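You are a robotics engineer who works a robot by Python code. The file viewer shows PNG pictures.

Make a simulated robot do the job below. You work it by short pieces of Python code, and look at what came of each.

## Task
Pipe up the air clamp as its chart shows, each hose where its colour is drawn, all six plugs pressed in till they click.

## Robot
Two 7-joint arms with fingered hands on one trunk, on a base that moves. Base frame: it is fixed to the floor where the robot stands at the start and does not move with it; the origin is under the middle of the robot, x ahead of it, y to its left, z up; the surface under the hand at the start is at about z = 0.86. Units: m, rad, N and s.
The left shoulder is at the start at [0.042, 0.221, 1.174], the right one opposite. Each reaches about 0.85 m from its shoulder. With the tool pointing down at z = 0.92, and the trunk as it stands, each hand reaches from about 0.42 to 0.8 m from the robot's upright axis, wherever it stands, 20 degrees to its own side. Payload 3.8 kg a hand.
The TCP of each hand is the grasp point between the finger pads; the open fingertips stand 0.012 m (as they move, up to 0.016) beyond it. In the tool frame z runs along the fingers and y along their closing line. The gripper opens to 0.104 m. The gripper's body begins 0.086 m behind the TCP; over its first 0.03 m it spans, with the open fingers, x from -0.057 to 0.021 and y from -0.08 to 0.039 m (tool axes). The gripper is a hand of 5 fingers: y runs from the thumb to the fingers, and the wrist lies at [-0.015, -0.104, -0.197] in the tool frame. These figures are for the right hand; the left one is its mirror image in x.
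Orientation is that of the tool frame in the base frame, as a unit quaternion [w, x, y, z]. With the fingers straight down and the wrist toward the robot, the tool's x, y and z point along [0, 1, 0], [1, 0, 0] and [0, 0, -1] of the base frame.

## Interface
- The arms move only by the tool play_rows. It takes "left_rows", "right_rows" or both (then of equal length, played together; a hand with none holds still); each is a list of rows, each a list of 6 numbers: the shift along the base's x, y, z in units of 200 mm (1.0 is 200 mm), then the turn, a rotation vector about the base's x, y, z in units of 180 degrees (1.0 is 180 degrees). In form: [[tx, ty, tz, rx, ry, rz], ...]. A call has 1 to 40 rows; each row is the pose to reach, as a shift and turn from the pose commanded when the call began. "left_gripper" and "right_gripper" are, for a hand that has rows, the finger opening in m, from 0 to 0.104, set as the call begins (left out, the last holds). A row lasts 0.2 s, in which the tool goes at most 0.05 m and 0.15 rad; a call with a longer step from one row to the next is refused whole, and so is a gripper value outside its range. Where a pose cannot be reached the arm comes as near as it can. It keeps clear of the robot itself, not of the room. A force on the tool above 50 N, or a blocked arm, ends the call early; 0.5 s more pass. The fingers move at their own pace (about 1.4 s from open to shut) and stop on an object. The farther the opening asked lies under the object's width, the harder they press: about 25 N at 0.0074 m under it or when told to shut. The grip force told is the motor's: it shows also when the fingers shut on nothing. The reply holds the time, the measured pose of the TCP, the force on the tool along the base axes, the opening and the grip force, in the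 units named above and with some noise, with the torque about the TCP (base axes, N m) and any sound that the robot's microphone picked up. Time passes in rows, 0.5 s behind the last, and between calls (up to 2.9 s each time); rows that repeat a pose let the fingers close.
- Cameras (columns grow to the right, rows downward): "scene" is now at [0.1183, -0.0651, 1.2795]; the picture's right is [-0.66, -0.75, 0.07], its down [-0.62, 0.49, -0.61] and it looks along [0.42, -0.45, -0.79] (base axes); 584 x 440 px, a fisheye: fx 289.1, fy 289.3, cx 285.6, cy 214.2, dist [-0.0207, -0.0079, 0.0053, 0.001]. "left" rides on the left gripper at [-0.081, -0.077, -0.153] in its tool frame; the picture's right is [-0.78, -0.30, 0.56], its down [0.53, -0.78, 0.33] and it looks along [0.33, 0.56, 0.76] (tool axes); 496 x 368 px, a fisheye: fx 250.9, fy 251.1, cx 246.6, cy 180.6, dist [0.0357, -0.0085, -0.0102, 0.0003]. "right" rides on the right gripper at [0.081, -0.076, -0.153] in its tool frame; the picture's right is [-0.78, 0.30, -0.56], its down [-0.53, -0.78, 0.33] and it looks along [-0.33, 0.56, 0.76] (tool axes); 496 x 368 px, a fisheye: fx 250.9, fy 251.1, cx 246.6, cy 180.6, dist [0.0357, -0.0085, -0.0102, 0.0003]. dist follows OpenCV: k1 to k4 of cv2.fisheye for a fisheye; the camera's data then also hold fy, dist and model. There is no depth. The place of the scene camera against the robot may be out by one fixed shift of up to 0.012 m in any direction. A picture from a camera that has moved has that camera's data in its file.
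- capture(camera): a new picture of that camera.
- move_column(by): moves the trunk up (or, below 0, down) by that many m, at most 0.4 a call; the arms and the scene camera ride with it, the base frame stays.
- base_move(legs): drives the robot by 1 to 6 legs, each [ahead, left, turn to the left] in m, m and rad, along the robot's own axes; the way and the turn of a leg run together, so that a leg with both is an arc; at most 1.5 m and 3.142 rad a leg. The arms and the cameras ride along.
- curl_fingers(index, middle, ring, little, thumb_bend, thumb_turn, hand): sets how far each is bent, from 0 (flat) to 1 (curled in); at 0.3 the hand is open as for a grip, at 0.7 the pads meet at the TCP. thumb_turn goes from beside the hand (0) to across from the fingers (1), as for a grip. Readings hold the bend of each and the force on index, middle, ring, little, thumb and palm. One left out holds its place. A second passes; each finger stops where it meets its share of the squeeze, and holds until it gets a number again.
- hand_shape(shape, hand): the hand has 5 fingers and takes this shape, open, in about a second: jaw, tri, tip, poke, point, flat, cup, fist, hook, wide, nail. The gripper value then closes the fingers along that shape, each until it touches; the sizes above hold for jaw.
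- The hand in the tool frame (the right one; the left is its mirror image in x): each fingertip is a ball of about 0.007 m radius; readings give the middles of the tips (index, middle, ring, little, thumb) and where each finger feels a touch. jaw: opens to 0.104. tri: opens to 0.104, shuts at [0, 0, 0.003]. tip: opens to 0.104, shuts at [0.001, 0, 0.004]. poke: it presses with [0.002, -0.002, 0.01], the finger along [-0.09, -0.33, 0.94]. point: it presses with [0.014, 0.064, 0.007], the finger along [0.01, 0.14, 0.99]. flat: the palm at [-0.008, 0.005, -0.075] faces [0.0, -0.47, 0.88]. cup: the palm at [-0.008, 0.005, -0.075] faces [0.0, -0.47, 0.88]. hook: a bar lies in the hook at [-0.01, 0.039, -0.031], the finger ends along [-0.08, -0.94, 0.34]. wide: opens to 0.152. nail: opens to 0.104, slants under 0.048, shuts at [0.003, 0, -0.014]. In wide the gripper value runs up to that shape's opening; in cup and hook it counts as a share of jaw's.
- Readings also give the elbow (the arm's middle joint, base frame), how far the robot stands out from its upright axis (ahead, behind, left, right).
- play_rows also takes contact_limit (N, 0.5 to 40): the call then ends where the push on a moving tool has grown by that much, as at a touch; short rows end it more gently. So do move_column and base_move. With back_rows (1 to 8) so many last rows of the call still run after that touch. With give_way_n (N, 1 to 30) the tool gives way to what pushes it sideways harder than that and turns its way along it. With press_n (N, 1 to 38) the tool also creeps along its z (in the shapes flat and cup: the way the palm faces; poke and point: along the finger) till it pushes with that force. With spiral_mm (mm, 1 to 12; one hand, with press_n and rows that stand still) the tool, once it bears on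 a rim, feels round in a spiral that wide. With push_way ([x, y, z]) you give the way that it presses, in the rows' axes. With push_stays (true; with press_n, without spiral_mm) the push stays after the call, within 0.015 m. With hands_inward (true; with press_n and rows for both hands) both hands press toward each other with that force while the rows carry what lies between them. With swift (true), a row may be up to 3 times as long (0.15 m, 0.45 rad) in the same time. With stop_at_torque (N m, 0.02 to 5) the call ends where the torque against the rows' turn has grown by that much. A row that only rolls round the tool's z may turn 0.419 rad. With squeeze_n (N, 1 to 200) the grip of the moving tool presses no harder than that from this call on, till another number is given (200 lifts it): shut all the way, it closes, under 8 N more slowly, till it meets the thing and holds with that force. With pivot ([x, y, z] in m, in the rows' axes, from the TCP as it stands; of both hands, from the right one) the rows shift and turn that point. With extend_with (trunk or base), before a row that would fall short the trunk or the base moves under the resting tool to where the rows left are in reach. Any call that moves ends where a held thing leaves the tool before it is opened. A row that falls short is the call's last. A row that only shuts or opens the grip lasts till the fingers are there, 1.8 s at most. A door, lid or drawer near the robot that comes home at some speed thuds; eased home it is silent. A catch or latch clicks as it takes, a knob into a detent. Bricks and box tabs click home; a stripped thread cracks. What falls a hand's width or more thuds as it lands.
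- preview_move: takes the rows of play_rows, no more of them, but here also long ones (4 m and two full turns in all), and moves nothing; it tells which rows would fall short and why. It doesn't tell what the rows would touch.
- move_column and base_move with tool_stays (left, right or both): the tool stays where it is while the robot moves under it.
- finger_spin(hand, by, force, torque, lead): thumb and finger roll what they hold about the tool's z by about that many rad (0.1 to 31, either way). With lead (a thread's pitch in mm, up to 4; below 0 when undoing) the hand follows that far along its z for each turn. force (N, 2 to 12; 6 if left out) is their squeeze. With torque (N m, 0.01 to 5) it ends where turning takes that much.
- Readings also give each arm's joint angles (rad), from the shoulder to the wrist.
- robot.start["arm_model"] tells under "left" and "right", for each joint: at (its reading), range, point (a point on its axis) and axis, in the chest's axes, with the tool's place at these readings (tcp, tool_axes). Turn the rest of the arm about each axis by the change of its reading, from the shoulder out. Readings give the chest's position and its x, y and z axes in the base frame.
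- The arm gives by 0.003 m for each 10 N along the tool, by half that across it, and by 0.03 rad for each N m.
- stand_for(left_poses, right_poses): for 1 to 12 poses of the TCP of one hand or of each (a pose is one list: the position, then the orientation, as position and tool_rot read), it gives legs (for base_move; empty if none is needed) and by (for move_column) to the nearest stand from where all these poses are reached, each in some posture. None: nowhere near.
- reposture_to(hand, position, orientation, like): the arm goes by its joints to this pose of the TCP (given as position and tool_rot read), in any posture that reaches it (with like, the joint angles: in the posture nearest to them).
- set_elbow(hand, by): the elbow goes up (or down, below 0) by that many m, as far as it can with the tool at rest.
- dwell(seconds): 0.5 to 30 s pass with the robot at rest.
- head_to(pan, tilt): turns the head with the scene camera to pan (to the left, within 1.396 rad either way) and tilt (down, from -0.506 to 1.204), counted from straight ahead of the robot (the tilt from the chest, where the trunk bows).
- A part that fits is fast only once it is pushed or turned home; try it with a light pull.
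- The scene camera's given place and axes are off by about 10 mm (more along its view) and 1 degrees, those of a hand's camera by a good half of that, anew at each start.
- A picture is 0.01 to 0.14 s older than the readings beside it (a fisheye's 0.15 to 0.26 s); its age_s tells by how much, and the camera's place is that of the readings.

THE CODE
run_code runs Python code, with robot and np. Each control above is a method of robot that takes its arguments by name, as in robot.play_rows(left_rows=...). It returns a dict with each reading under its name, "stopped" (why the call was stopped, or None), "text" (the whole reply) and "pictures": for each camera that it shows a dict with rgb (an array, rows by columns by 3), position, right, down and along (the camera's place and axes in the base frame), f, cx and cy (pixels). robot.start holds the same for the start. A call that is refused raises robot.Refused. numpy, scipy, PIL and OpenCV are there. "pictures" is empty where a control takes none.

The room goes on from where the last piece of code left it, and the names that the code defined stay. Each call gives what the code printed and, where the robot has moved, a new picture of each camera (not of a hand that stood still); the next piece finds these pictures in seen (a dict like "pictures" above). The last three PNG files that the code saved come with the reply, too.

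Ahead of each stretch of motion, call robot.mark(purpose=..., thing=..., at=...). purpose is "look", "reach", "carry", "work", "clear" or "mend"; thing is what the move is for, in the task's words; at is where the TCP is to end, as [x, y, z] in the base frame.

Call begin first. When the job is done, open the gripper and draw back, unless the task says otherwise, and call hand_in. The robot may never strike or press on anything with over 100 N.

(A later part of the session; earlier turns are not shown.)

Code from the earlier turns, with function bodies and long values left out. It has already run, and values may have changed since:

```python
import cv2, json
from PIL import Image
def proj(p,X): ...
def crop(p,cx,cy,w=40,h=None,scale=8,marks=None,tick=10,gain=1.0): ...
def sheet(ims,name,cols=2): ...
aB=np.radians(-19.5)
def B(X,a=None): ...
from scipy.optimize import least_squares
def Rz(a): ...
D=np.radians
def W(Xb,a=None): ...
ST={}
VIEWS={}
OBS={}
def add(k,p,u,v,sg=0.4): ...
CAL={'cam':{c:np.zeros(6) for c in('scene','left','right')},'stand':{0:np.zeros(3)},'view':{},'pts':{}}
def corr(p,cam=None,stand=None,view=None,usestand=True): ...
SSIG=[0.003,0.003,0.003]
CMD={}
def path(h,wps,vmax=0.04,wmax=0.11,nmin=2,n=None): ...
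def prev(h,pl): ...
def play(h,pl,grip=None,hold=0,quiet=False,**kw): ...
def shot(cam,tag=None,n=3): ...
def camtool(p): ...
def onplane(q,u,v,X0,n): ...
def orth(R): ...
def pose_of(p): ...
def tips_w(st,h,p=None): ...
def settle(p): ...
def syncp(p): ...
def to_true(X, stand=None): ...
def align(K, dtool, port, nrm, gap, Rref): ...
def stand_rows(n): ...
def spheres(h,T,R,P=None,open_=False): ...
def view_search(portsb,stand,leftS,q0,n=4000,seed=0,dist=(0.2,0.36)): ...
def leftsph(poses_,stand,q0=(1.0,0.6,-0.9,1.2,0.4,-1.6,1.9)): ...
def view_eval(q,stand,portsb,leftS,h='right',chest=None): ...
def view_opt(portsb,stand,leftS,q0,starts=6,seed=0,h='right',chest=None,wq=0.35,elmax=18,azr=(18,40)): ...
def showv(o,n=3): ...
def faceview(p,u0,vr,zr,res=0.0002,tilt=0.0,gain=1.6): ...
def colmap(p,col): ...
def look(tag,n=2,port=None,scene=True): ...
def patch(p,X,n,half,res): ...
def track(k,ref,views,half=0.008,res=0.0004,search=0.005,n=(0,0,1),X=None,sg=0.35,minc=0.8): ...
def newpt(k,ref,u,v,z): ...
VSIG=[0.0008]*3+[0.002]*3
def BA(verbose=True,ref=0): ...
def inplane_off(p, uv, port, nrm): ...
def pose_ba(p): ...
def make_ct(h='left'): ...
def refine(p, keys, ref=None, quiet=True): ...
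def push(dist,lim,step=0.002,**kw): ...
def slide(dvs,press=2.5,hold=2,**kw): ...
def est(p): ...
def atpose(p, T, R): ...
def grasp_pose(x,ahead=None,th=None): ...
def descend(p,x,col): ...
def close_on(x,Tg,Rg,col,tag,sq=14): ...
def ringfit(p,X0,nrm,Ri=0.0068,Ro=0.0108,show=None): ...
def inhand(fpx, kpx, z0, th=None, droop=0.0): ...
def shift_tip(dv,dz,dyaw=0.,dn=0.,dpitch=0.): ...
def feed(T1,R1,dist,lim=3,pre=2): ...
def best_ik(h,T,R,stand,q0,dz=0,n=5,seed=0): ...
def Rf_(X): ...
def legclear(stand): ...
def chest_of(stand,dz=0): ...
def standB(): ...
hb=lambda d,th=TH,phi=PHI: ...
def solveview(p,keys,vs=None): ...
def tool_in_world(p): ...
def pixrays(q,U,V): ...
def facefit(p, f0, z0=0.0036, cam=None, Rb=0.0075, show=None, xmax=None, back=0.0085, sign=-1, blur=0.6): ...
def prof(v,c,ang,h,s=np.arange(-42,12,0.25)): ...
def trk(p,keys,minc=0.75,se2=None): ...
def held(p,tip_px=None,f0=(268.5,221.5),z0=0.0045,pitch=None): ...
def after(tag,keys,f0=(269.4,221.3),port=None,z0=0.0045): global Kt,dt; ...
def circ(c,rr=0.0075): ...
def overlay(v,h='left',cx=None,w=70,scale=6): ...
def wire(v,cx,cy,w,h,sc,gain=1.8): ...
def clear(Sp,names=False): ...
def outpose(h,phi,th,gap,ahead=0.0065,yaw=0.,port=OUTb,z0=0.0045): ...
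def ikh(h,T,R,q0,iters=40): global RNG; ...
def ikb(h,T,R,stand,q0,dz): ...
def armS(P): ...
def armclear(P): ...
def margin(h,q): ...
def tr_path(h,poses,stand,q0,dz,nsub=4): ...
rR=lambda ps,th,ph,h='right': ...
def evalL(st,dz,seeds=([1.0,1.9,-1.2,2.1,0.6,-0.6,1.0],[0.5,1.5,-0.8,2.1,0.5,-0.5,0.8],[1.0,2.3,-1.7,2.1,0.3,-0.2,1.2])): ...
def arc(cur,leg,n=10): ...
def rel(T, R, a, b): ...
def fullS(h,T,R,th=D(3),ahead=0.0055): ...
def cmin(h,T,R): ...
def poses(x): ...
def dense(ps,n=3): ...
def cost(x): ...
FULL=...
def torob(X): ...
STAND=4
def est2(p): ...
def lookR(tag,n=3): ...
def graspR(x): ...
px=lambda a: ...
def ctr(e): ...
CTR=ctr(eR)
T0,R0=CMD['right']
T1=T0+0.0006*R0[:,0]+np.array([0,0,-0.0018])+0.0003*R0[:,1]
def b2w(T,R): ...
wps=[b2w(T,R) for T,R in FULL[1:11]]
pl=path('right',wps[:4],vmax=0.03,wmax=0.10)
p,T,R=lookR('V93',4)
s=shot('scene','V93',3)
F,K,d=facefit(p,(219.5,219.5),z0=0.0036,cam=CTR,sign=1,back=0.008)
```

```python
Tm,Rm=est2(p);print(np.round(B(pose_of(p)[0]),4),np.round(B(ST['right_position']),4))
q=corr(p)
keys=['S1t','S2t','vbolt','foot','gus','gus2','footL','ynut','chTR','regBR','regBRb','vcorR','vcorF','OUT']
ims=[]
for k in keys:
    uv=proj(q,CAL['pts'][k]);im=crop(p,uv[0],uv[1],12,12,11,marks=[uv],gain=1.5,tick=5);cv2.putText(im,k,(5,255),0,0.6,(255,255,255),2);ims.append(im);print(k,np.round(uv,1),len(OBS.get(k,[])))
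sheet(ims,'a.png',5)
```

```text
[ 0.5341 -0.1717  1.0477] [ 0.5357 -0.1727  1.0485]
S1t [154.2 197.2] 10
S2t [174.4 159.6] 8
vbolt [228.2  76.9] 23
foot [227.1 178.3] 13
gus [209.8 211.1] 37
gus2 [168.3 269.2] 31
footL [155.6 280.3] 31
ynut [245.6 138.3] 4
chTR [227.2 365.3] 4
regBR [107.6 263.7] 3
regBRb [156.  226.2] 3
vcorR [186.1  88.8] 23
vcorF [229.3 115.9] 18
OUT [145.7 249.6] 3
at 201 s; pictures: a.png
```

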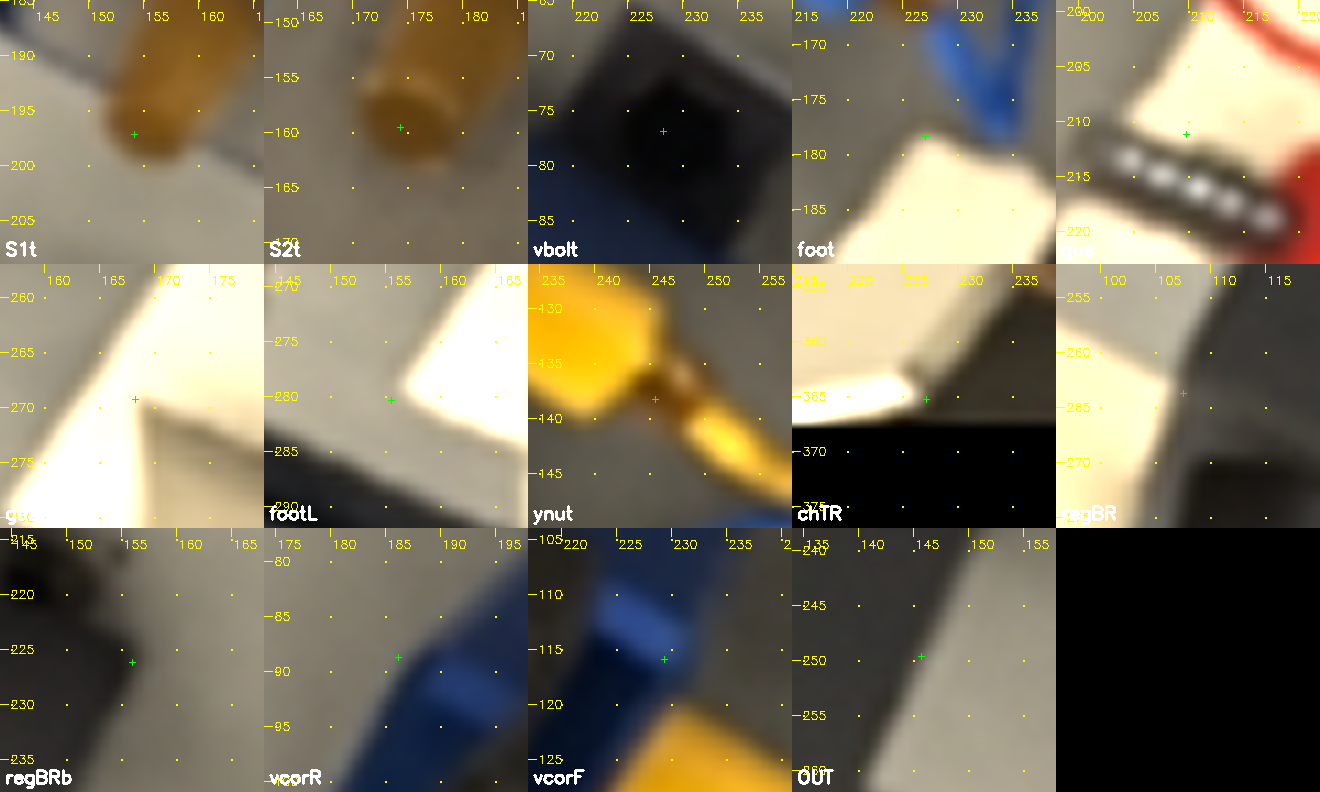

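```python
for k,uv in {'S1t':(154.8,196.5),'S2t':(175.0,159.8),'vbolt':(228.7,76.5),'foot':(227.0,177.8),'gus2':(168.6,269.2),'footL':(156.2,279.4),'chTR':(226.5,364.5)}.items(): add(k,p,*uv,0.6)
pl=path('right',wps[4:7],vmax=0.022,wmax=0.07);print(len(pl))
r=play('right',pl,hold=1)
print(ST['right_fingertips'],ST.get('right_touch'))
p,T,R=lookR('V94',4);s=shot('scene','V94',3)
F,K,d=facefit(p,(217.5,221.5),z0=0.0036,cam=CTR,sign=1,back=0.008)
Image.fromarray(cv2.resize(np.asarray(p['rgb']).astype(np.uint8),None,fx=2.5,fy=2.5,interpolation=cv2.INTER_CUBIC)).save('a.png')
Image.fromarray(cv2.resize(np.asarray(s['rgb']).astype(np.uint8),None,fx=2,fy=2,interpolation=cv2.INTER_CUBIC)).save('b.png')
```

```text
13
t=204.1 stopped=None
right pos [ 0.5268 -0.1246  1.0033] bench [0.5382 0.0584 1.0033] F [0.2, -0.1, -0.7] Fb [ 0.2 -0.  -0.7] T [0.03, 0.0, -0.03] open 0.0091 grip 9.8 ff [5.4, 4.2, 0.0, 0.0, 8.9, 0.0]
   q [1.587, 0.834, -1.19, 1.258, -1.569, 1.524, -0.637] elbow_b [ 0.479 -0.353  1.128]
{'right_touch': [[0.0079, 0.0065, 0.0051], [-0.0062, 0.007, 0.0044], None, None, [-0.0001, -0.0072, 0.0041]], "right joints allow a turn about the tool's z of": [1.047, -4.014], 'stops so far': 1}
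   n=14 err_b [ 0.0004 -0.0014 -0.0016] rot [ 0.006 -0.001  0.001]
[[0.008, 0.0115, 0.0044], [-0.0088, 0.0105, 0.0037], [-0.0246, -0.0035, -0.0661], [-0.0366, -0.0062, -0.0701], [0.0004, -0.0123, 0.003]] [[0.0079, 0.0065, 0.0051], [-0.0062, 0.007, 0.0044], None, None, [-0.0001, -0.0072, 0.0041]]
V94right front [ 0.0194 -0.0021  0.0051] px [218.4 220.8] tip px [199.2 212.6] yaw -5.4 pitch(tool) 4.4 +-0.3 r 0.0071 cost 781
at 204 s; pictures: scene, right, a.png, b.png
```

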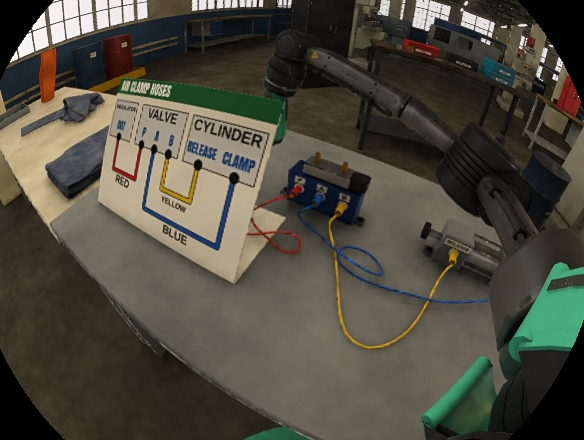

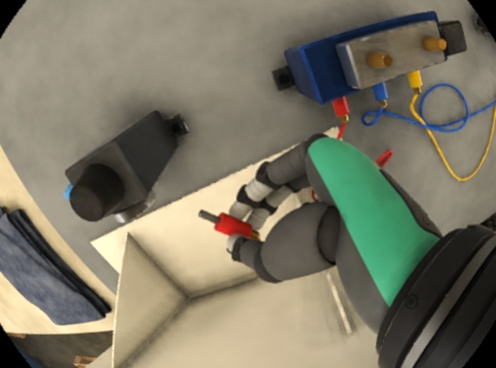

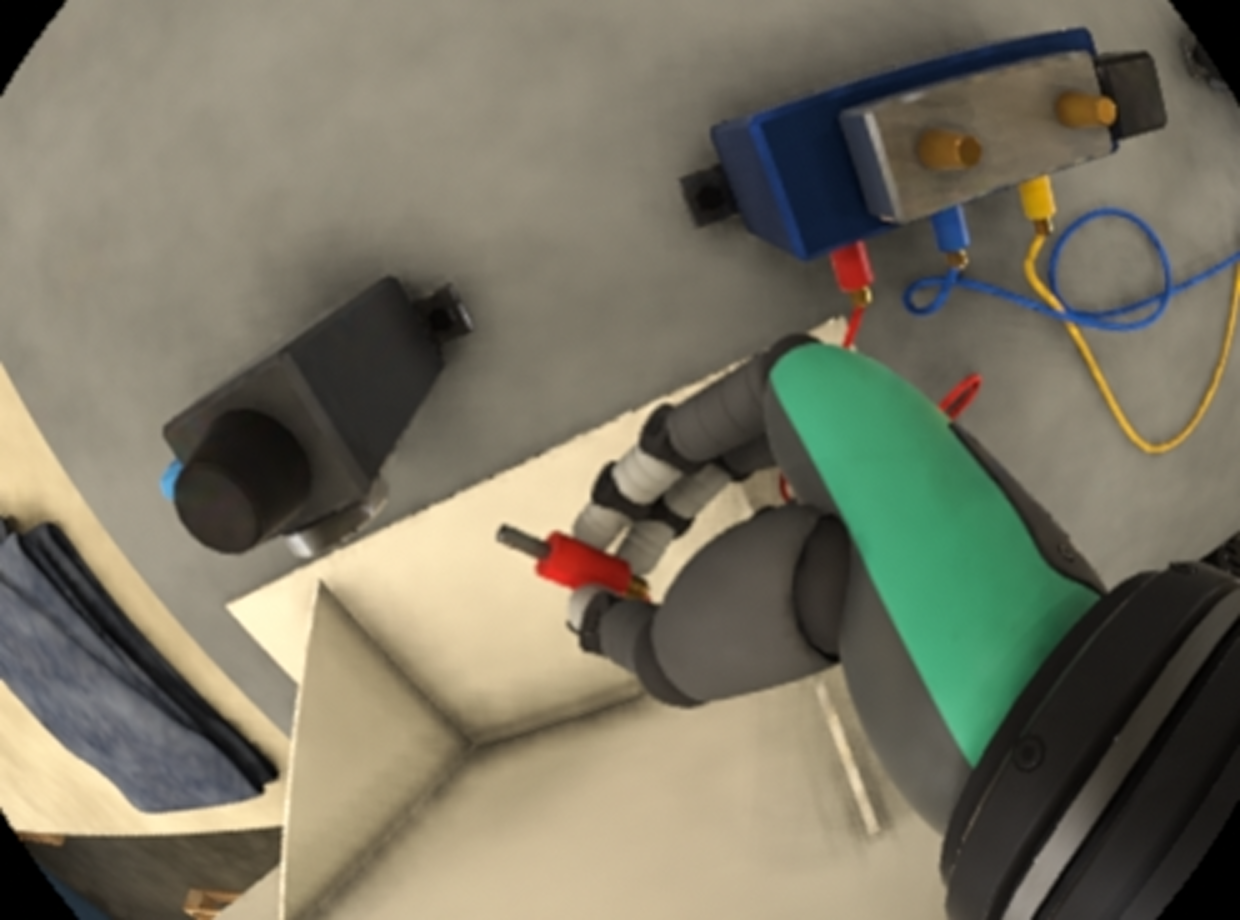

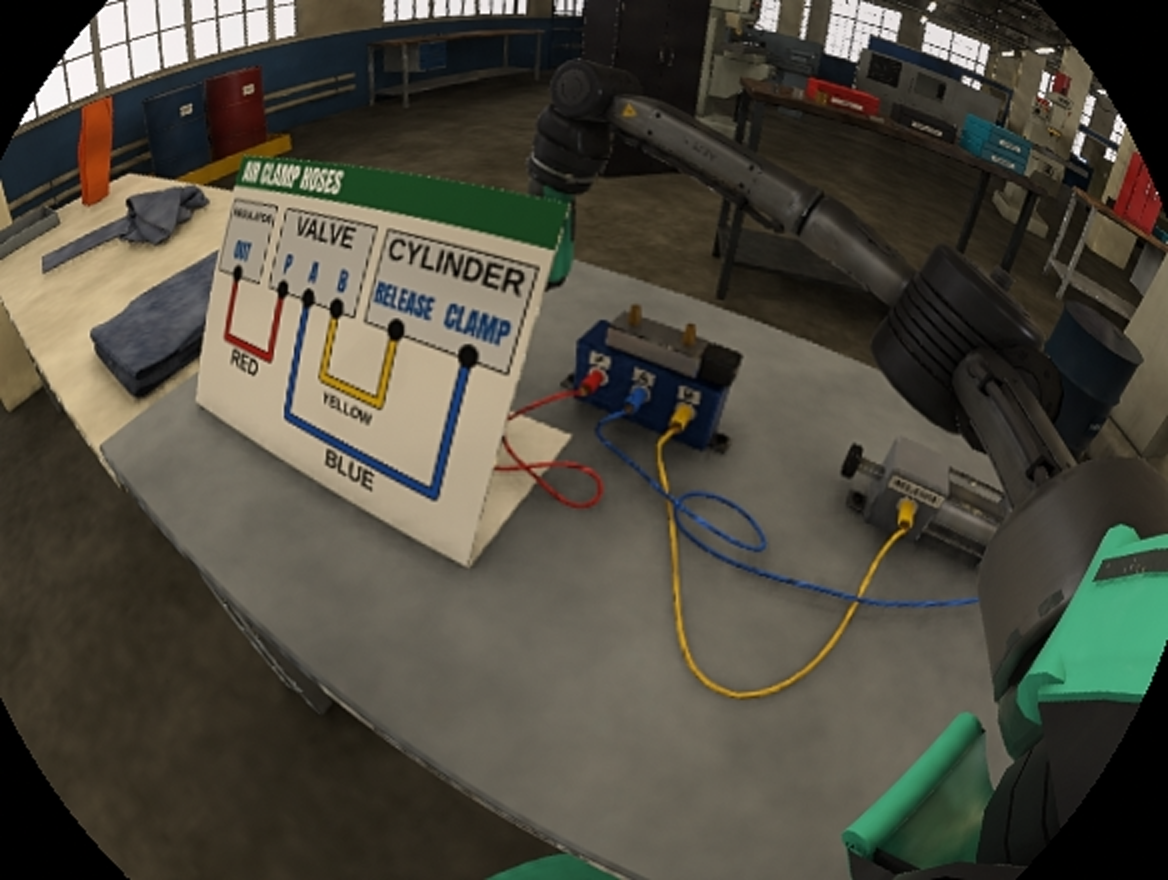

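```python
q=corr(p);print(np.round(B(pose_of(p)[0]),4))
keys=['S1t','S2t','foot','gus2','footL','ynut','regBR','regBRb']
ims=[]
for k in keys:
    uv=proj(q,CAL['pts'][k]);im=crop(p,uv[0],uv[1],12,12,11,marks=[uv],gain=1.2 if 'reg' not in k else 2.2,tick=5);cv2.putText(im,k,(5,255),0,0.6,(255,0,0),2);ims.append(im);print(k,np.round(uv,1),len(OBS.get(k,[])))
sheet(ims,'a.png',4)
Image.fromarray(crop(p,126,168,70,62,9,gain=2.2,marks=[proj(q,CAL['pts']['OUT'])])).save('b.png')
```

```text
[0.5367 0.0592 1.0008]
S1t [386.3  59.9] 11
S2t [440.9  44. ] 9
foot [338.8 127.4] 14
gus2 [127.7 231.2] 32
footL [ 88.3 243. ] 32
ynut [417.6  90.4] 4
regBR [110.9 144.9] 3
regBRb [176.4 148.6] 3
at 204 s; pictures: a.png, b.png
```

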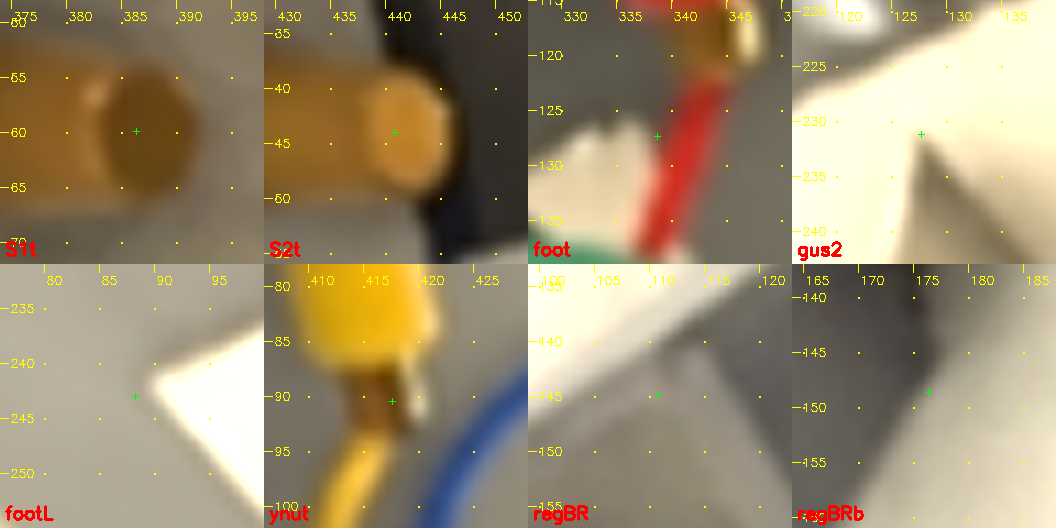

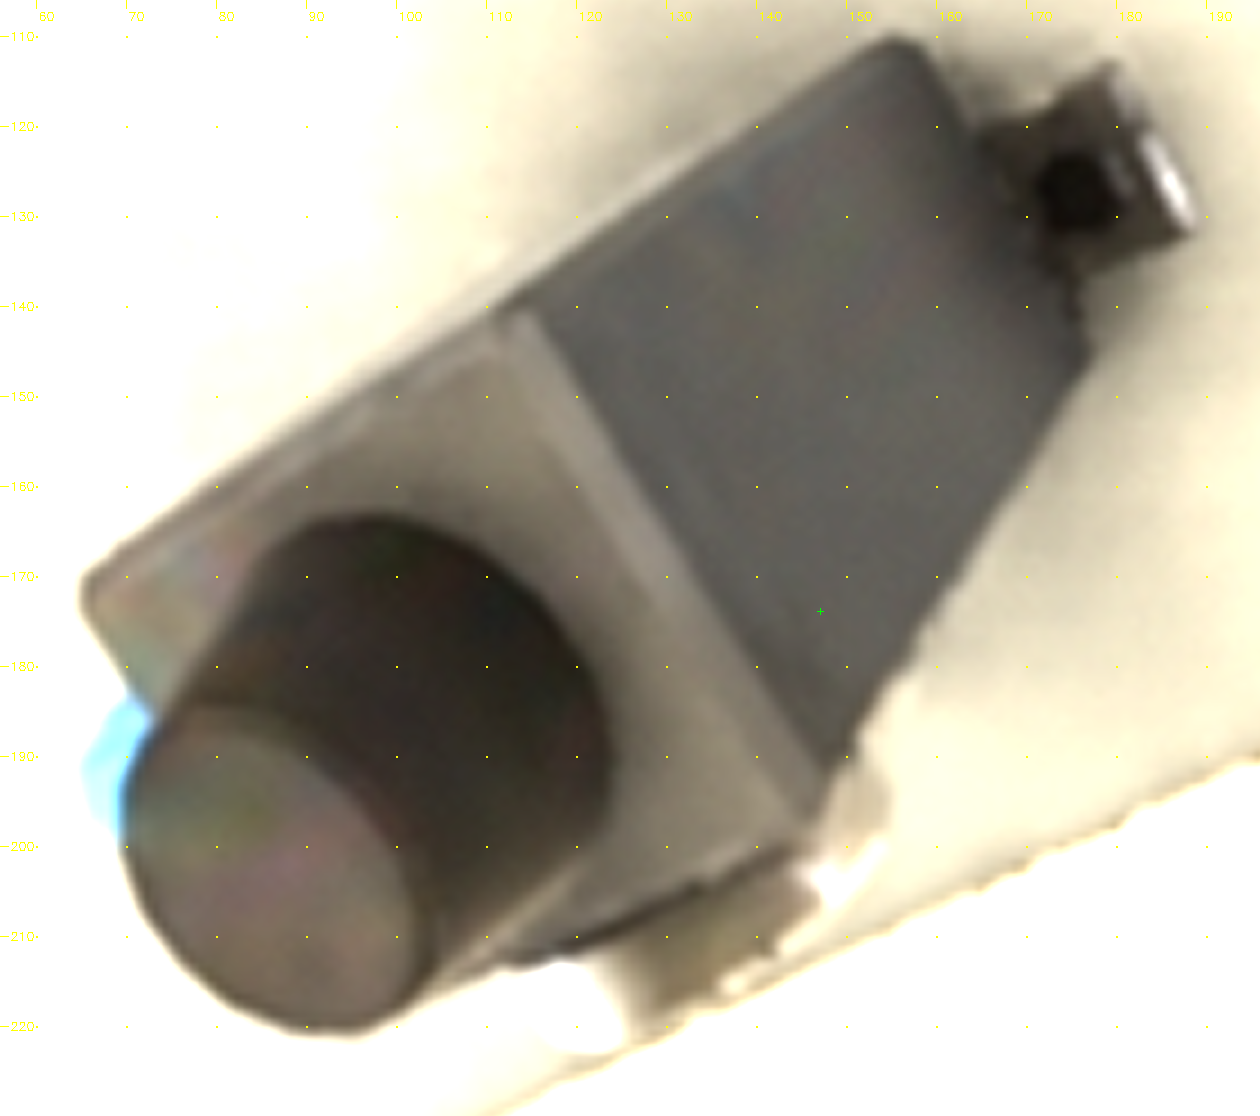

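```python
for k,uv in {'S1t':(387.5,60.1),'S2t':(442.3,43.8),'gus2':(127.8,231.0),'footL':(89.0,242.0),'ynut':(417.2,90.3)}.items(): add(k,p,*uv,0.6)
pl=path('right',wps[7:9],vmax=0.012,wmax=0.05);print(len(pl))
r=play('right',pl,hold=1,contact_limit=4)
print(ST['right_fingertips'],ST.get('right_touch'))
p,T,R=lookR('V95',5);s=shot('scene','V95',3)
F,K,d=facefit(p,(218,221),z0=0.0036,cam=CTR,sign=1,back=0.008)
Image.fromarray(cv2.resize(np.asarray(p['rgb']).astype(np.uint8),None,fx=2.5,fy=2.5,interpolation=cv2.INTER_CUBIC)).save('a.png')
```

```text
11
t=209.6 stopped=None
right pos [ 0.5328 -0.0431  0.9429] bench [0.5166 0.1372 0.9429] F [-0.6, -0.2, 0.1] Fb [-0.5 -0.4  0.1] T [-0.03, 0.01, -0.03] open 0.0092 grip 9.7 ff [4.1, 4.7, 0.1, 0.1, 8.1, 0.1]
   q [1.466, 0.658, -1.18, 1.08, -1.587, 1.257, -0.632] elbow_b [ 0.459 -0.31   1.094]
{'right_touch': [[0.0081, 0.0063, 0.0054], [-0.0063, 0.0069, 0.005], None, None, [0.0006, -0.0067, 0.0038]], "right joints allow a turn about the tool's z of": [0.524, -1.571], 'stops so far': 1}
   n=12 err_b [-0.0007 -0.0006 -0.0003] rot [-0.001 -0.001 -0.001]
[[0.0091, 0.0106, 0.0036], [-0.0088, 0.0105, 0.0037], [-0.0246, -0.0035, -0.0661], [-0.0366, -0.0062, -0.0701], [-0.0003, -0.0126, 0.0027]] [[0.0081, 0.0063, 0.0054], [-0.0063, 0.0069, 0.005], None, None, [0.0006, -0.0067, 0.0038]]
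V95right front [ 0.0194 -0.0029  0.0046] px [218.2 221.6] tip px [198.8 214.3] yaw -8.4 pitch(tool) 3.1 +-0.2 r 0.0071 cost 1384
at 210 s; pictures: scene, right, a.png
```

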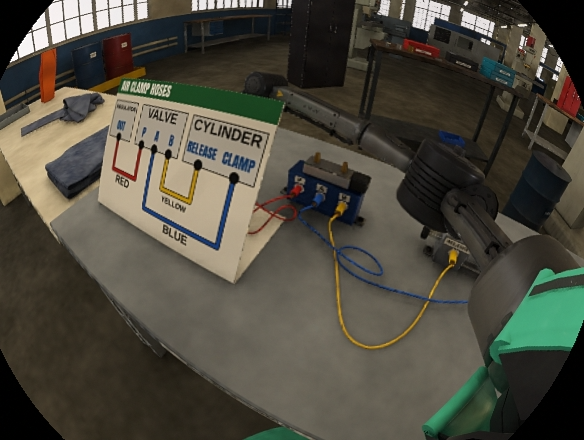

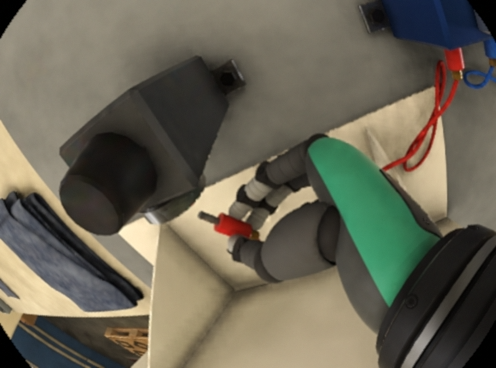

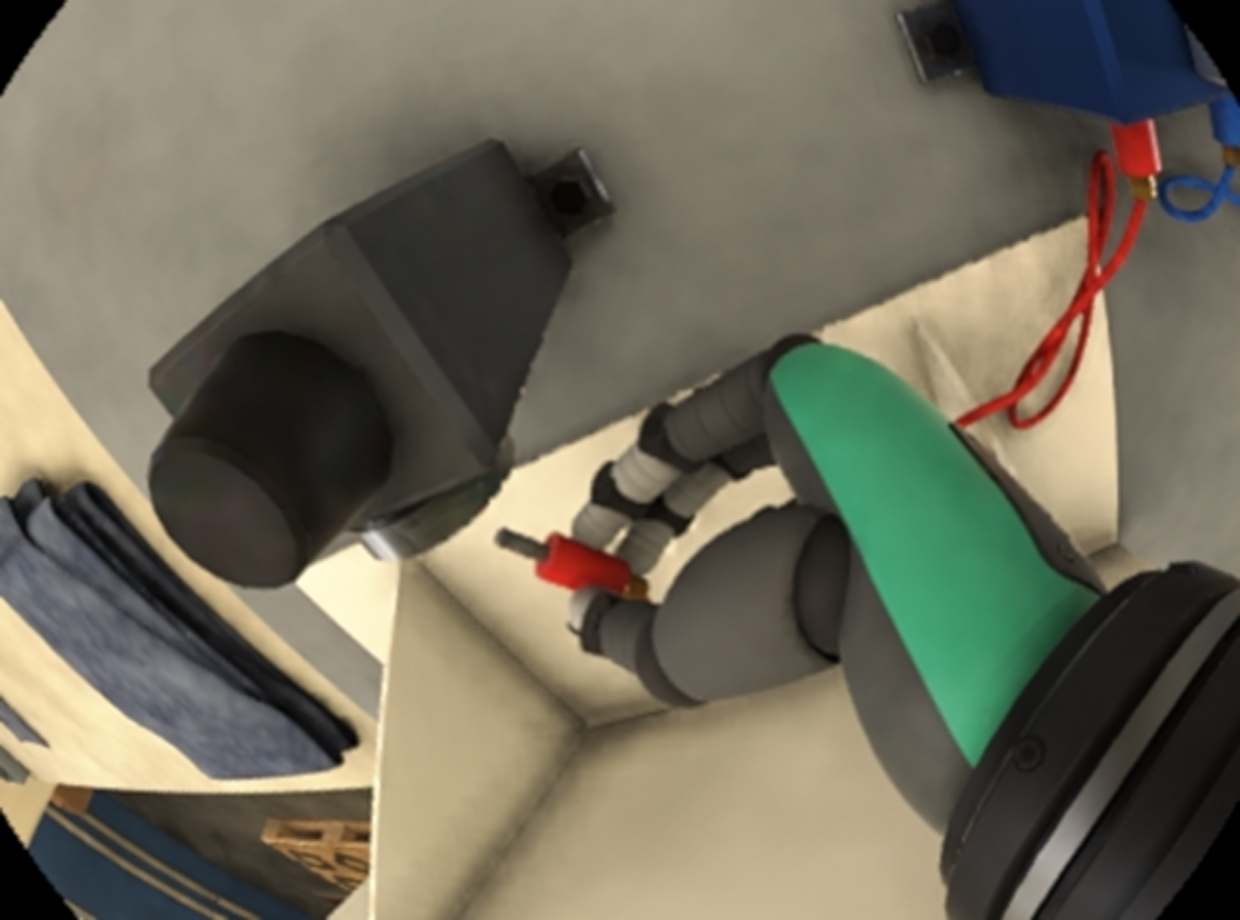

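```python
ims=[]
for n in ['V92right','V93right','V94right','V95right']:
    ims.append(crop(VIEWS[n],229,223,36,26,9,gain=1.2))
sheet(ims,'a.png',2)
```

```text
at 210 s; pictures: a.png
```

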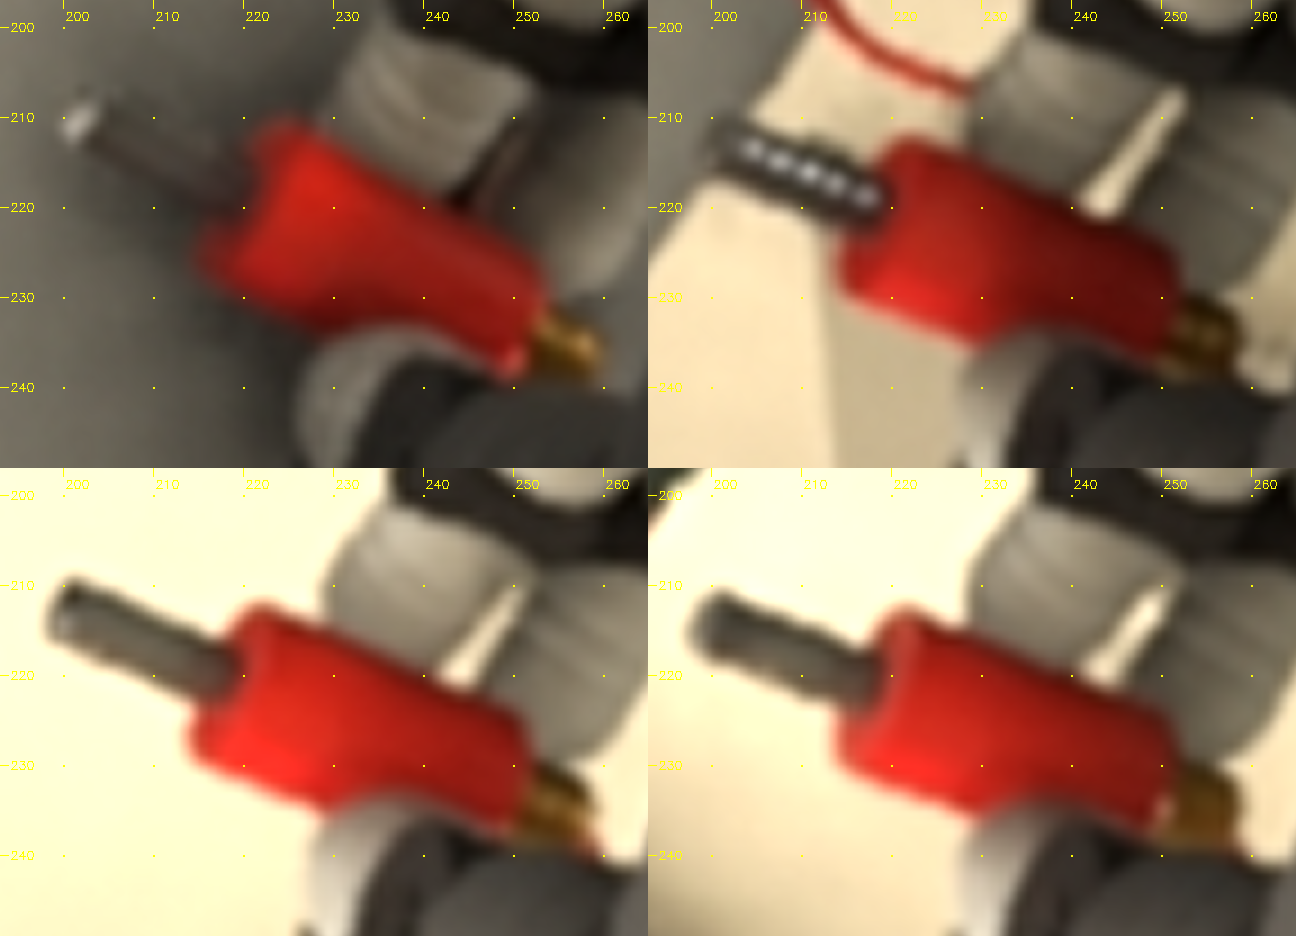

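```python
r=robot.capture(camera='right');print([k for k in r.keys()]);print(r['text'][:1500])
r=robot.capture(camera='right');print(r['text'][:1500])
```

```text
['stopped', 'text', 'taken', 'pictures']
taken
taken
at 210 s; pictures: none, as the robot has not moved
```

```python
p95=shot('right','V95b',24);settle(p95)
def polymask(U,V,poly):
    from numpy import array
    P=np.array(poly,float);ins=np.zeros(U.shape,bool);j=len(P)-1
    for i in range(len(P)):
        c=((P[i,1]>V)!=(P[j,1]>V))&(U<(P[j,0]-P[i,0])*(V-P[i,1])/(P[j,1]-P[i,1]+1e-12)+P[i,0]);ins^=c;j=i
    return ins
PU0,PV0,PW,PH,PSS=192,200,70,44,4
PUU,PVV=np.meshgrid(PU0+(np.arange(PW*PSS)+0.5)/PSS-0.5,PV0+(np.arange(PH*PSS)+0.5)/PSS-0.5)
PDR=pixrays(CTR,PUU,PVV);PO=CTR['position']
def cylparts(F,d,R,L):
    # cylinder from F back by L along -d ; returns face mask, whole silhouette, h, s
    sm=lambda t:1/(1+np.exp(-np.clip(t/0.00008,-30,30)))
    dd=PDR@d;w=PO-F
    def disc(C):
        t=((C-PO)@d)/np.where(np.abs(dd)<1e-4,1e-4,dd);X=PO+PDR*t[...,None]-C;return X
    wp=w-(w@d)*d;dp=PDR-dd[...,None]*d;a=(dp**2).sum(-1);tc=-(dp@wp)/a;cl=wp+dp*tc[...,None];e=np.cross(d,wp);e/=np.linalg.norm(e);h=np.linalg.norm(cl,axis=-1)*np.sign(cl@e)
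    s=(w@d)+dd*tc;half=np.sqrt(np.maximum(R*R-h*h,0)/a);s_in=s-dd*half;s_out=s+dd*half
    inh=sm(R-np.abs(h));smin=np.minimum(s_in,s_out);smax=np.maximum(s_in,s_out)
    sil=inh*sm(-smin)*sm(smax+L);face=sil*sm(s_in)*(dd<0)
    return face,sil,h/R,s_in
def rfit(p,z0=0.004,pitch=None,init=None,rear=True,blur=0.65,gam=1.0,show=None,ch=0.0,quiet=False):
    G=(np.asarray(p['rgb']).astype(np.float32)[PV0:PV0+PH,PU0:PU0+PW]/255)**gam*255
    dn=lambda m:cv2.resize(m.astype(np.float32),None,fx=1/PSS,fy=1/PSS,interpolation=cv2.INTER_AREA);bl=lambda m,b:dn(cv2.GaussianBlur(m.astype(np.float32),(0,0),b*PSS))
    U1,V1=np.meshgrid(PU0+np.arange(PW),PV0+np.arange(PH))
    def geo(z):
        d=np.array([1,z[2],z[3]]);d/=np.linalg.norm(d);F=np.array([z[0],z[1],z0+z[0]*z[3]]);return F,d
    z=np.array([0.019,-0.001,-0.03,0.1,0.0075,0.0156,0.003,blur,0.025]) if init is None else np.array(init,float)
    if pitch is not None: z[3]=np.tan(D(pitch))
    def layers(z):
        F,d=geo(z);fb,sb,hb_,s_=cylparts(F,d,z[4],z[8]);fs,ss_,hs,s2=cylparts(F+d*z[5],d,z[6],z[5])
        # the stem hides the face only in front of it
        return fb*(1-ss_),(sb-fb)*(1-ss_*(s_>-0.001)),fs,(ss_-fs)*(1-(sb-fb)*(s_<=-0.001)),hb_,hs,s_,s2
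    for it in range(2):
        fb,sd,fs,st,hb_,hs,s_,s2=layers(z);al=np.clip(fb+sd+fs+st,0,1)
        near=cv2.dilate((dn(al)>0.3).astype(np.uint8),np.ones((7,7),np.uint8))>0
        m1=near&polymask(U1,V1,[(192,200),(226,200),(226,220),(223.5,244),(192,244)])
        def f(z,ret=False):
            fb,sd,fs,st,hb_,hs,s_,s2=layers(z);bg=np.clip(1-fb-sd-fs-st,0,1);hc=np.clip(hb_,-1,1);h2=np.clip(hs,-1,1);b=z[7]
            edge=sd*np.exp(-np.clip(-s_/0.0006,0,30))
            xx=(PUU-210)/20;yy=(PVV-220)/20
            cols=[sd*hc**k for k in range(5)]+[fb*hc**k for k in range(2)]+[st*h2**k for k in range(4)]+[st*s2*100,fs]+[bg,bg*xx,bg*yy,bg*xx*yy,bg*yy*yy]
            if ch: cols+=[edge*hc**k for k in range(3)]
            M=np.stack([bl(c,b)[m1] for c in cols],1);c=np.linalg.lstsq(M,G[m1],rcond=None)[0]
            if ret: o_=np.zeros_like(G);o_[m1]=M@c;return o_
            return np.r_[((M@c-G[m1])/3).ravel(),(z[4]-0.0075)/0.0001,(z[5]-0.0156)/LSIG,(z[6]-0.003)/0.0001,(z[7]-blur)/0.05,(z[8]-0.025)/1e-5,0 if pitch is None else (z[3]-np.tan(D(pitch)))/1e-4]
        st_=np.array([5e-5,5e-5,0.005,0.005,3e-5,5e-5,3e-5,0.02,5e-5]);jac=lambda z:np.array([(f(z+st_*e)-f(z-st_*e))/(2*st_@e) for e in np.eye(9)]).T
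        o_=least_squares(f,z,jac=jac,x_scale=st_,loss='soft_l1',max_nfev=12);z=o_.x
    F,d=geo(z);K=F+z[5]*d
    if not quiet: print(p['name'],'F',np.round(F,4),'K',np.round(K,4),'px',np.round(proj(CTR,F),1),np.round(proj(CTR,K),1),'yaw %.1f pitch %.1f R %.4f Ls %.4f rs %.4f blur %.2f cost %.0f n %d'%(np.degrees(z[2]),np.degrees(np.arctan(z[3])),z[4],z[5],z[6],z[7],o_.cost,m1.sum()))
    if show is not None:
        o=f(z,True);im=np.hstack([G[:,:38],o[:,:38],(128+4*(G-o)*m1[...,None])[:,:38]]);im=np.clip(im,0,255);show.append(cv2.resize(im.astype(np.uint8),None,fx=7,fy=7,interpolation=cv2.INTER_NEAREST))
    return z,F,K,d,o_.cost
LSIG=0.0003
import time;t0=time.time()
sh=[]
z91=rfit(VIEWS['V91right'],z0=0.005,show=sh,ch=1)[0]
z92=rfit(VIEWS['V92right'],z0=0.0036,show=sh,ch=1)[0]
z94=rfit(VIEWS['V94right'],show=sh,ch=1,init=[0.0194,-0.002,-0.08,0.08,0.0075,0.0156,0.003,0.65,0.025])[0]
z95=rfit(p95,show=sh,ch=1,init=[0.0194,-0.0025,-0.12,0.08,0.0075,0.0156,0.003,0.65,0.025])[0]
print(time.time()-t0);sheet(sh,'a.png',2)
```

```text
V91right F [ 0.0195 -0.0001  0.0058] K [ 0.0349 -0.0001  0.0064] px [218.6 218.6] [200.9 208.5] yaw 0.3 pitch 2.3 R 0.0076 Ls 0.0154 rs 0.0029 blur 1.41 cost 1116 n 683
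V92right F [ 0.0184 -0.0002  0.0054] K [ 0.0337 -0.0009  0.0069] px [220.1 219.3] [201.6 210.5] yaw -2.6 pitch 5.6 R 0.0077 Ls 0.0153 rs 0.0023 blur 1.08 cost 776 n 577
V94right F [ 0.0193 -0.0018  0.0056] K [ 0.0345 -0.003   0.0069] px [218.2 220.6] [199.5 212.4] yaw -4.6 pitch 4.9 R 0.0071 Ls 0.0153 rs 0.0027 blur 0.81 cost 1211 n 634
V95bright F [ 0.0193 -0.0025  0.0054] K [ 0.0346 -0.0044  0.0065] px [218.1 221.4] [198.9 213.9] yaw -7.2 pitch 4.2 R 0.0072 Ls 0.0155 rs 0.0026 blur 0.83 cost 1405 n 628
119.93965125083923
at 210 s; pictures: a.png
```

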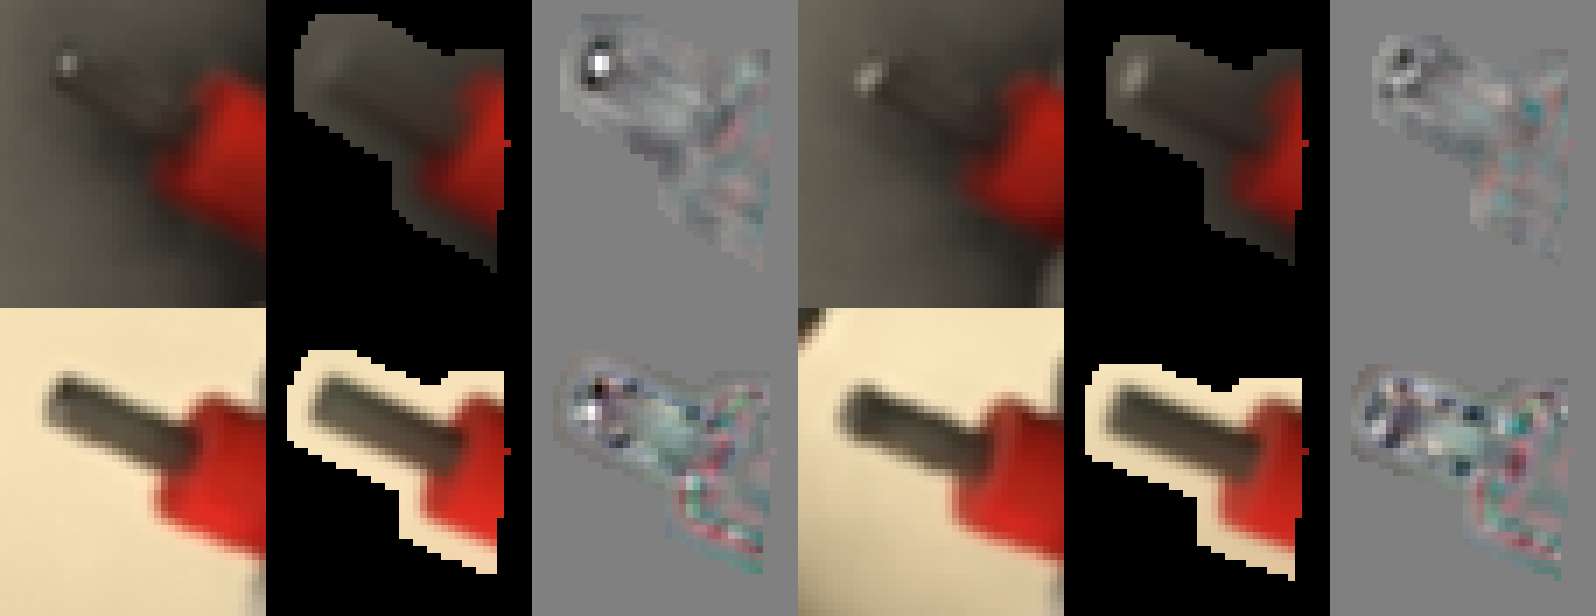

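```python
PW=38
PUU,PVV=np.meshgrid(PU0+(np.arange(PW*PSS)+0.5)/PSS-0.5,PV0+(np.arange(PH*PSS)+0.5)/PSS-0.5);PDR=pixrays(CTR,PUU,PVV)
t0=time.time()
for gam in (2.2,):
    for pt in (2,6,10,14):
        zi=z95.copy();dp=np.tan(D(pt))-zi[3];zi[0]-=0.019*dp*0.38;zi[1]+=0.019*dp*0.46;zi[2]+=dp*0.46;zi[4]=0.0074;zi[6]=0.0029
        rfit(p95,pitch=pt,init=zi,ch=1,gam=gam,blur=0.8)
print(time.time()-t0)
ims=[crop(VIEWS[n],255,215,42,52,6,gain=g) for n,g in [('V92right',2.0),('V93right',1.7),('V94right',1.4),('V95bright',1.4)]]
sheet(ims,'a.png',2)
```

```text
V95bright F [ 0.0194 -0.0028  0.0047] K [ 0.035  -0.0049  0.0052] px [218.2 221.4] [198.9 213.8] yaw -8.0 pitch 2.0 R 0.0074 Ls 0.0157 rs 0.0029 blur 0.71 cost 1738 n 667
V95bright F [ 0.0193 -0.0022  0.006 ] K [ 0.0345 -0.004   0.0076] px [217.8 221.3] [198.6 213.7] yaw -6.5 pitch 6.0 R 0.0075 Ls 0.0154 rs 0.0029 blur 0.72 cost 1857 n 666
V95bright F [ 0.0191 -0.0017  0.0074] K [ 0.034 -0.003  0.01 ] px [217.3 221.1] [198.5 213.7] yaw -4.9 pitch 10.0 R 0.0075 Ls 0.0151 rs 0.0029 blur 0.76 cost 2075 n 666
V95bright F [ 0.019  -0.0012  0.0087] K [ 0.0334 -0.002   0.0123] px [216.8 220.9] [198.4 213.6] yaw -3.2 pitch 14.0 R 0.0075 Ls 0.0148 rs 0.0030 blur 0.78 cost 2141 n 670
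63.96620750427246
at 210 s; pictures: a.png
```

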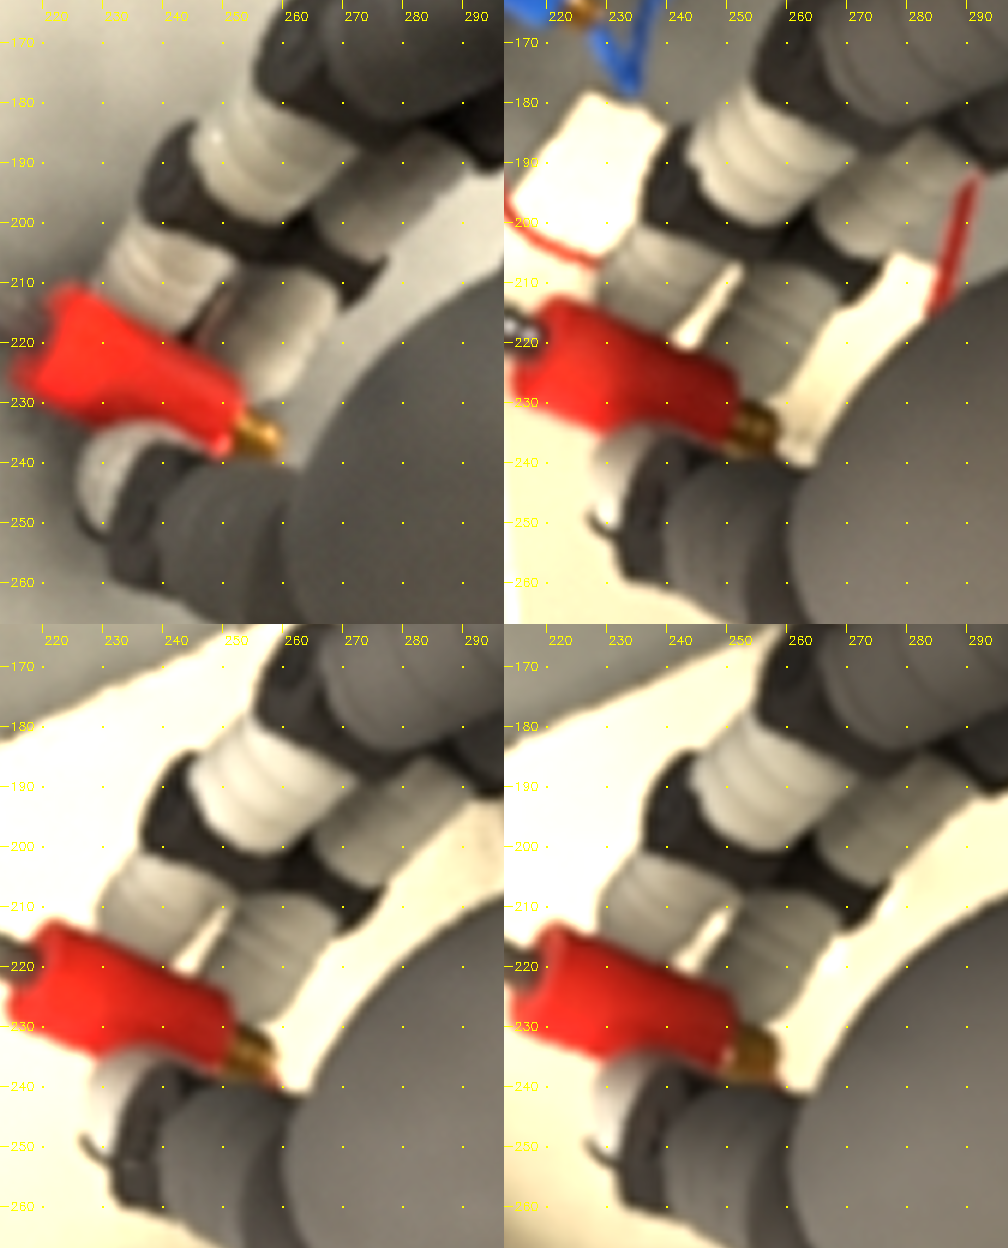

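```python
from scipy.spatial import ConvexHull
print(VSIG,SSIG,CAL.get('zt'),OBS['OUT'])
RM=np.array([0.6127,0.152,0.0272,0.031,0.985,0.004,D(-2),0.021,0.018,1.020,0.018,0.965,0.012])  # uc vc a b top c yaw rk0 rk1 zk rg zg lg
def rloc(m,X):
    X=np.asarray(X,float);return (X@Rz(m[6]).T+[m[0],m[1],0])@Rz(aB).T
def rbox(m):
    a,b,zt,c=m[2],m[3],m[4],m[5];z0=0.861;V=[]
    for i in(-1,1):
        for j in(-1,1):
            V+=[(i*(a-c),j*(b-c),zt),(i*a,j*(b-c),zt-c),(i*(a-c),j*b,zt-c),(i*a,j*(b-c),z0+c),(i*(a-c),j*b,z0+c),(i*(a-c),j*(b-c),z0)]
    return np.array(V)
def rdraw(p,m,cx,cy,w,h,sc,gain=2.0):
    q=corr(p);pts=[];V=rbox(m);t=np.linspace(0,1,9)[:,None]
    H=ConvexHull(V);E=set()
    for i,(s_,nb) in enumerate(zip(H.simplices,H.neighbors)):
        for k in range(3):
            if np.abs(H.equations[i]-H.equations[nb[k]]).max()>1e-6:
                e=tuple(sorted(np.delete(s_,k)));o=np.array(q['position']);ol=(B(o)-[m[0],m[1],0])@Rz(m[6])
                if max(H.equations[i]@np.r_[ol,1],H.equations[nb[k]]@np.r_[ol,1])>0: E.add(e)
    for e in E: pts+=list(V[e[0]]*(1-t)+V[e[1]]*t)
    an=np.linspace(0,2*np.pi,36,endpoint=False)
    pts+=[(m[7]*np.cos(x_),m[7]*np.sin(x_),m[4]) for x_ in an]+[(m[8]*np.cos(x_),m[8]*np.sin(x_),m[9]) for x_ in an]+[(-m[2]-m[12],m[10]*np.cos(x_),m[11]+m[10]*np.sin(x_)) for x_ in an]
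    uv=proj(q,rloc(m,pts));po=proj(q,rloc(m,[-m[2],0,0.9047]))
    return crop(p,cx,cy,w,h,sc,gain=gain,marks=[tuple(u) for u in uv]+[tuple(po)+((255,0,0),)])
VIEWS['V95right']['rgb']=p95['rgb'];p95=VIEWS['V95right']
Image.fromarray(rdraw(p95,RM,152,142,100,96,6)).save('a.png')
Image.fromarray(rdraw(VIEWS['V94right'],RM,126,168,70,62,8)).save('b.png')
for n,v in VIEWS.items():
    q=corr(v);X=rloc(RM,[0,0,0.93]);uv=proj(q,X);dd=np.linalg.norm(X-q['position'])
    if 10<uv[0]<v['rgb'].shape[1]-10 and 10<uv[1]<v['rgb'].shape[0]-10 and dd<0.75 and v['cam']!='scene': print(n,np.round(B(q['position']),3),np.round(uv),'%.2f'%dd,n in CAL['view'],end=' | ')
```

```text
[0.0008, 0.0008, 0.0008, 0.002, 0.002, 0.002] [0.003, 0.003, 0.003] 0.8611175930549815 [('A0left', 317.5, 188.5, 0.6), ('V2scene', 16.8, 235.7, 0.8), ('V5left', 252.5, 8.5, 1.0)]
A0right [ 0.325 -0.24   1.389] [98. 53.] 0.67 True | A0left [0.434 0.042 1.29 ] [311. 168.] 0.42 True | V6left [ 0.594 -0.234  1.076] [223.  14.] 0.41 True | V7left [ 0.606 -0.237  1.075] [216.  18.] 0.41 True | V8left [ 0.611 -0.236  1.075] [213.  20.] 0.41 True | V13left [ 0.597 -0.239  1.073] [218.  12.] 0.42 True | V14left [ 0.607 -0.237  1.075] [224.  11.] 0.42 True | V15left [ 0.607 -0.234  1.076] [224.  12.] 0.41 True | V17left [ 0.606 -0.239  1.075] [224.  11.] 0.42 True | V18left [ 0.608 -0.241  1.078] [224.  12.] 0.42 True | V19left [ 0.6  -0.24  1.08] [221.  16.] 0.42 True | V20left [ 0.608 -0.239  1.08 ] [218.  18.] 0.42 True | V21left [ 0.604 -0.24   1.08 ] [218.  18.] 0.42 True | V22left [ 0.603 -0.24   1.08 ] [218.  17.] 0.42 True | V23left [ 0.575 -0.245  1.129] [245.  33.] 0.45 False | V67left [ 0.603 -0.191  1.07 ] [244.  21.] 0.37 True | V68left [ 0.618 -0.192  1.067] [239.  22.] 0.37 True | V69left [ 0.635 -0.192  1.068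] [230.  28.] 0.37 False | V70left [ 0.636 -0.193  1.068] [230.  28.] 0.37 True | V71left [ 0.629 -0.194  1.07 ] [229.  27.] 0.37 True | V72left [ 0.156 -0.221  1.083] [ 83. 152.] 0.61 False | V73left [ 0.163 -0.216  1.051] [ 72. 143.] 0.59 True | V74left [ 0.163 -0.213  1.028] [ 63. 136.] 0.59 True | V75left [ 0.165 -0.214  1.029] [ 63. 137.] 0.59 True | V76left [ 0.603 -0.142  1.065] [250.  27.] 0.32 True | V77left [ 0.62  -0.138  1.069] [251.  32.] 0.32 True | V78left [ 0.621 -0.134  1.067] [266.  25.] 0.32 True | V79left [ 0.633 -0.136  1.066] [257.  26.] 0.32 False | V80left [ 0.646 -0.131  1.065] [252.  33.] 0.32 True | V81left [ 0.649 -0.13   1.066] [254.  33.] 0.31 False | V82left [ 0.644 -0.133  1.066] [252.  33.] 0.32 True | V83left [ 0.62  -0.147  1.064] [223.  44.] 0.33 True | V84left [ 0.636 -0.148  1.066] [216.  50.] 0.33 False | V85left [ 0.627 -0.149  1.064] [216.  47.] 0.33 False | V86left [ 0.22  -0.293  1.151] [102. 186.] 0.63 False | V93right [ 0.598 -0.298  1.173] [129. 254.] 0.51 False | V94right [0.644 0.014 1.151] [125. 162.] 0.26 False | V95right [0.631 0.066 1.076] [157. 125.] 0.17 False | V95bright [0.631 0.066 1.076] [157. 125.] 0.17 False |
at 210 s; pictures: a.png, b.png
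```

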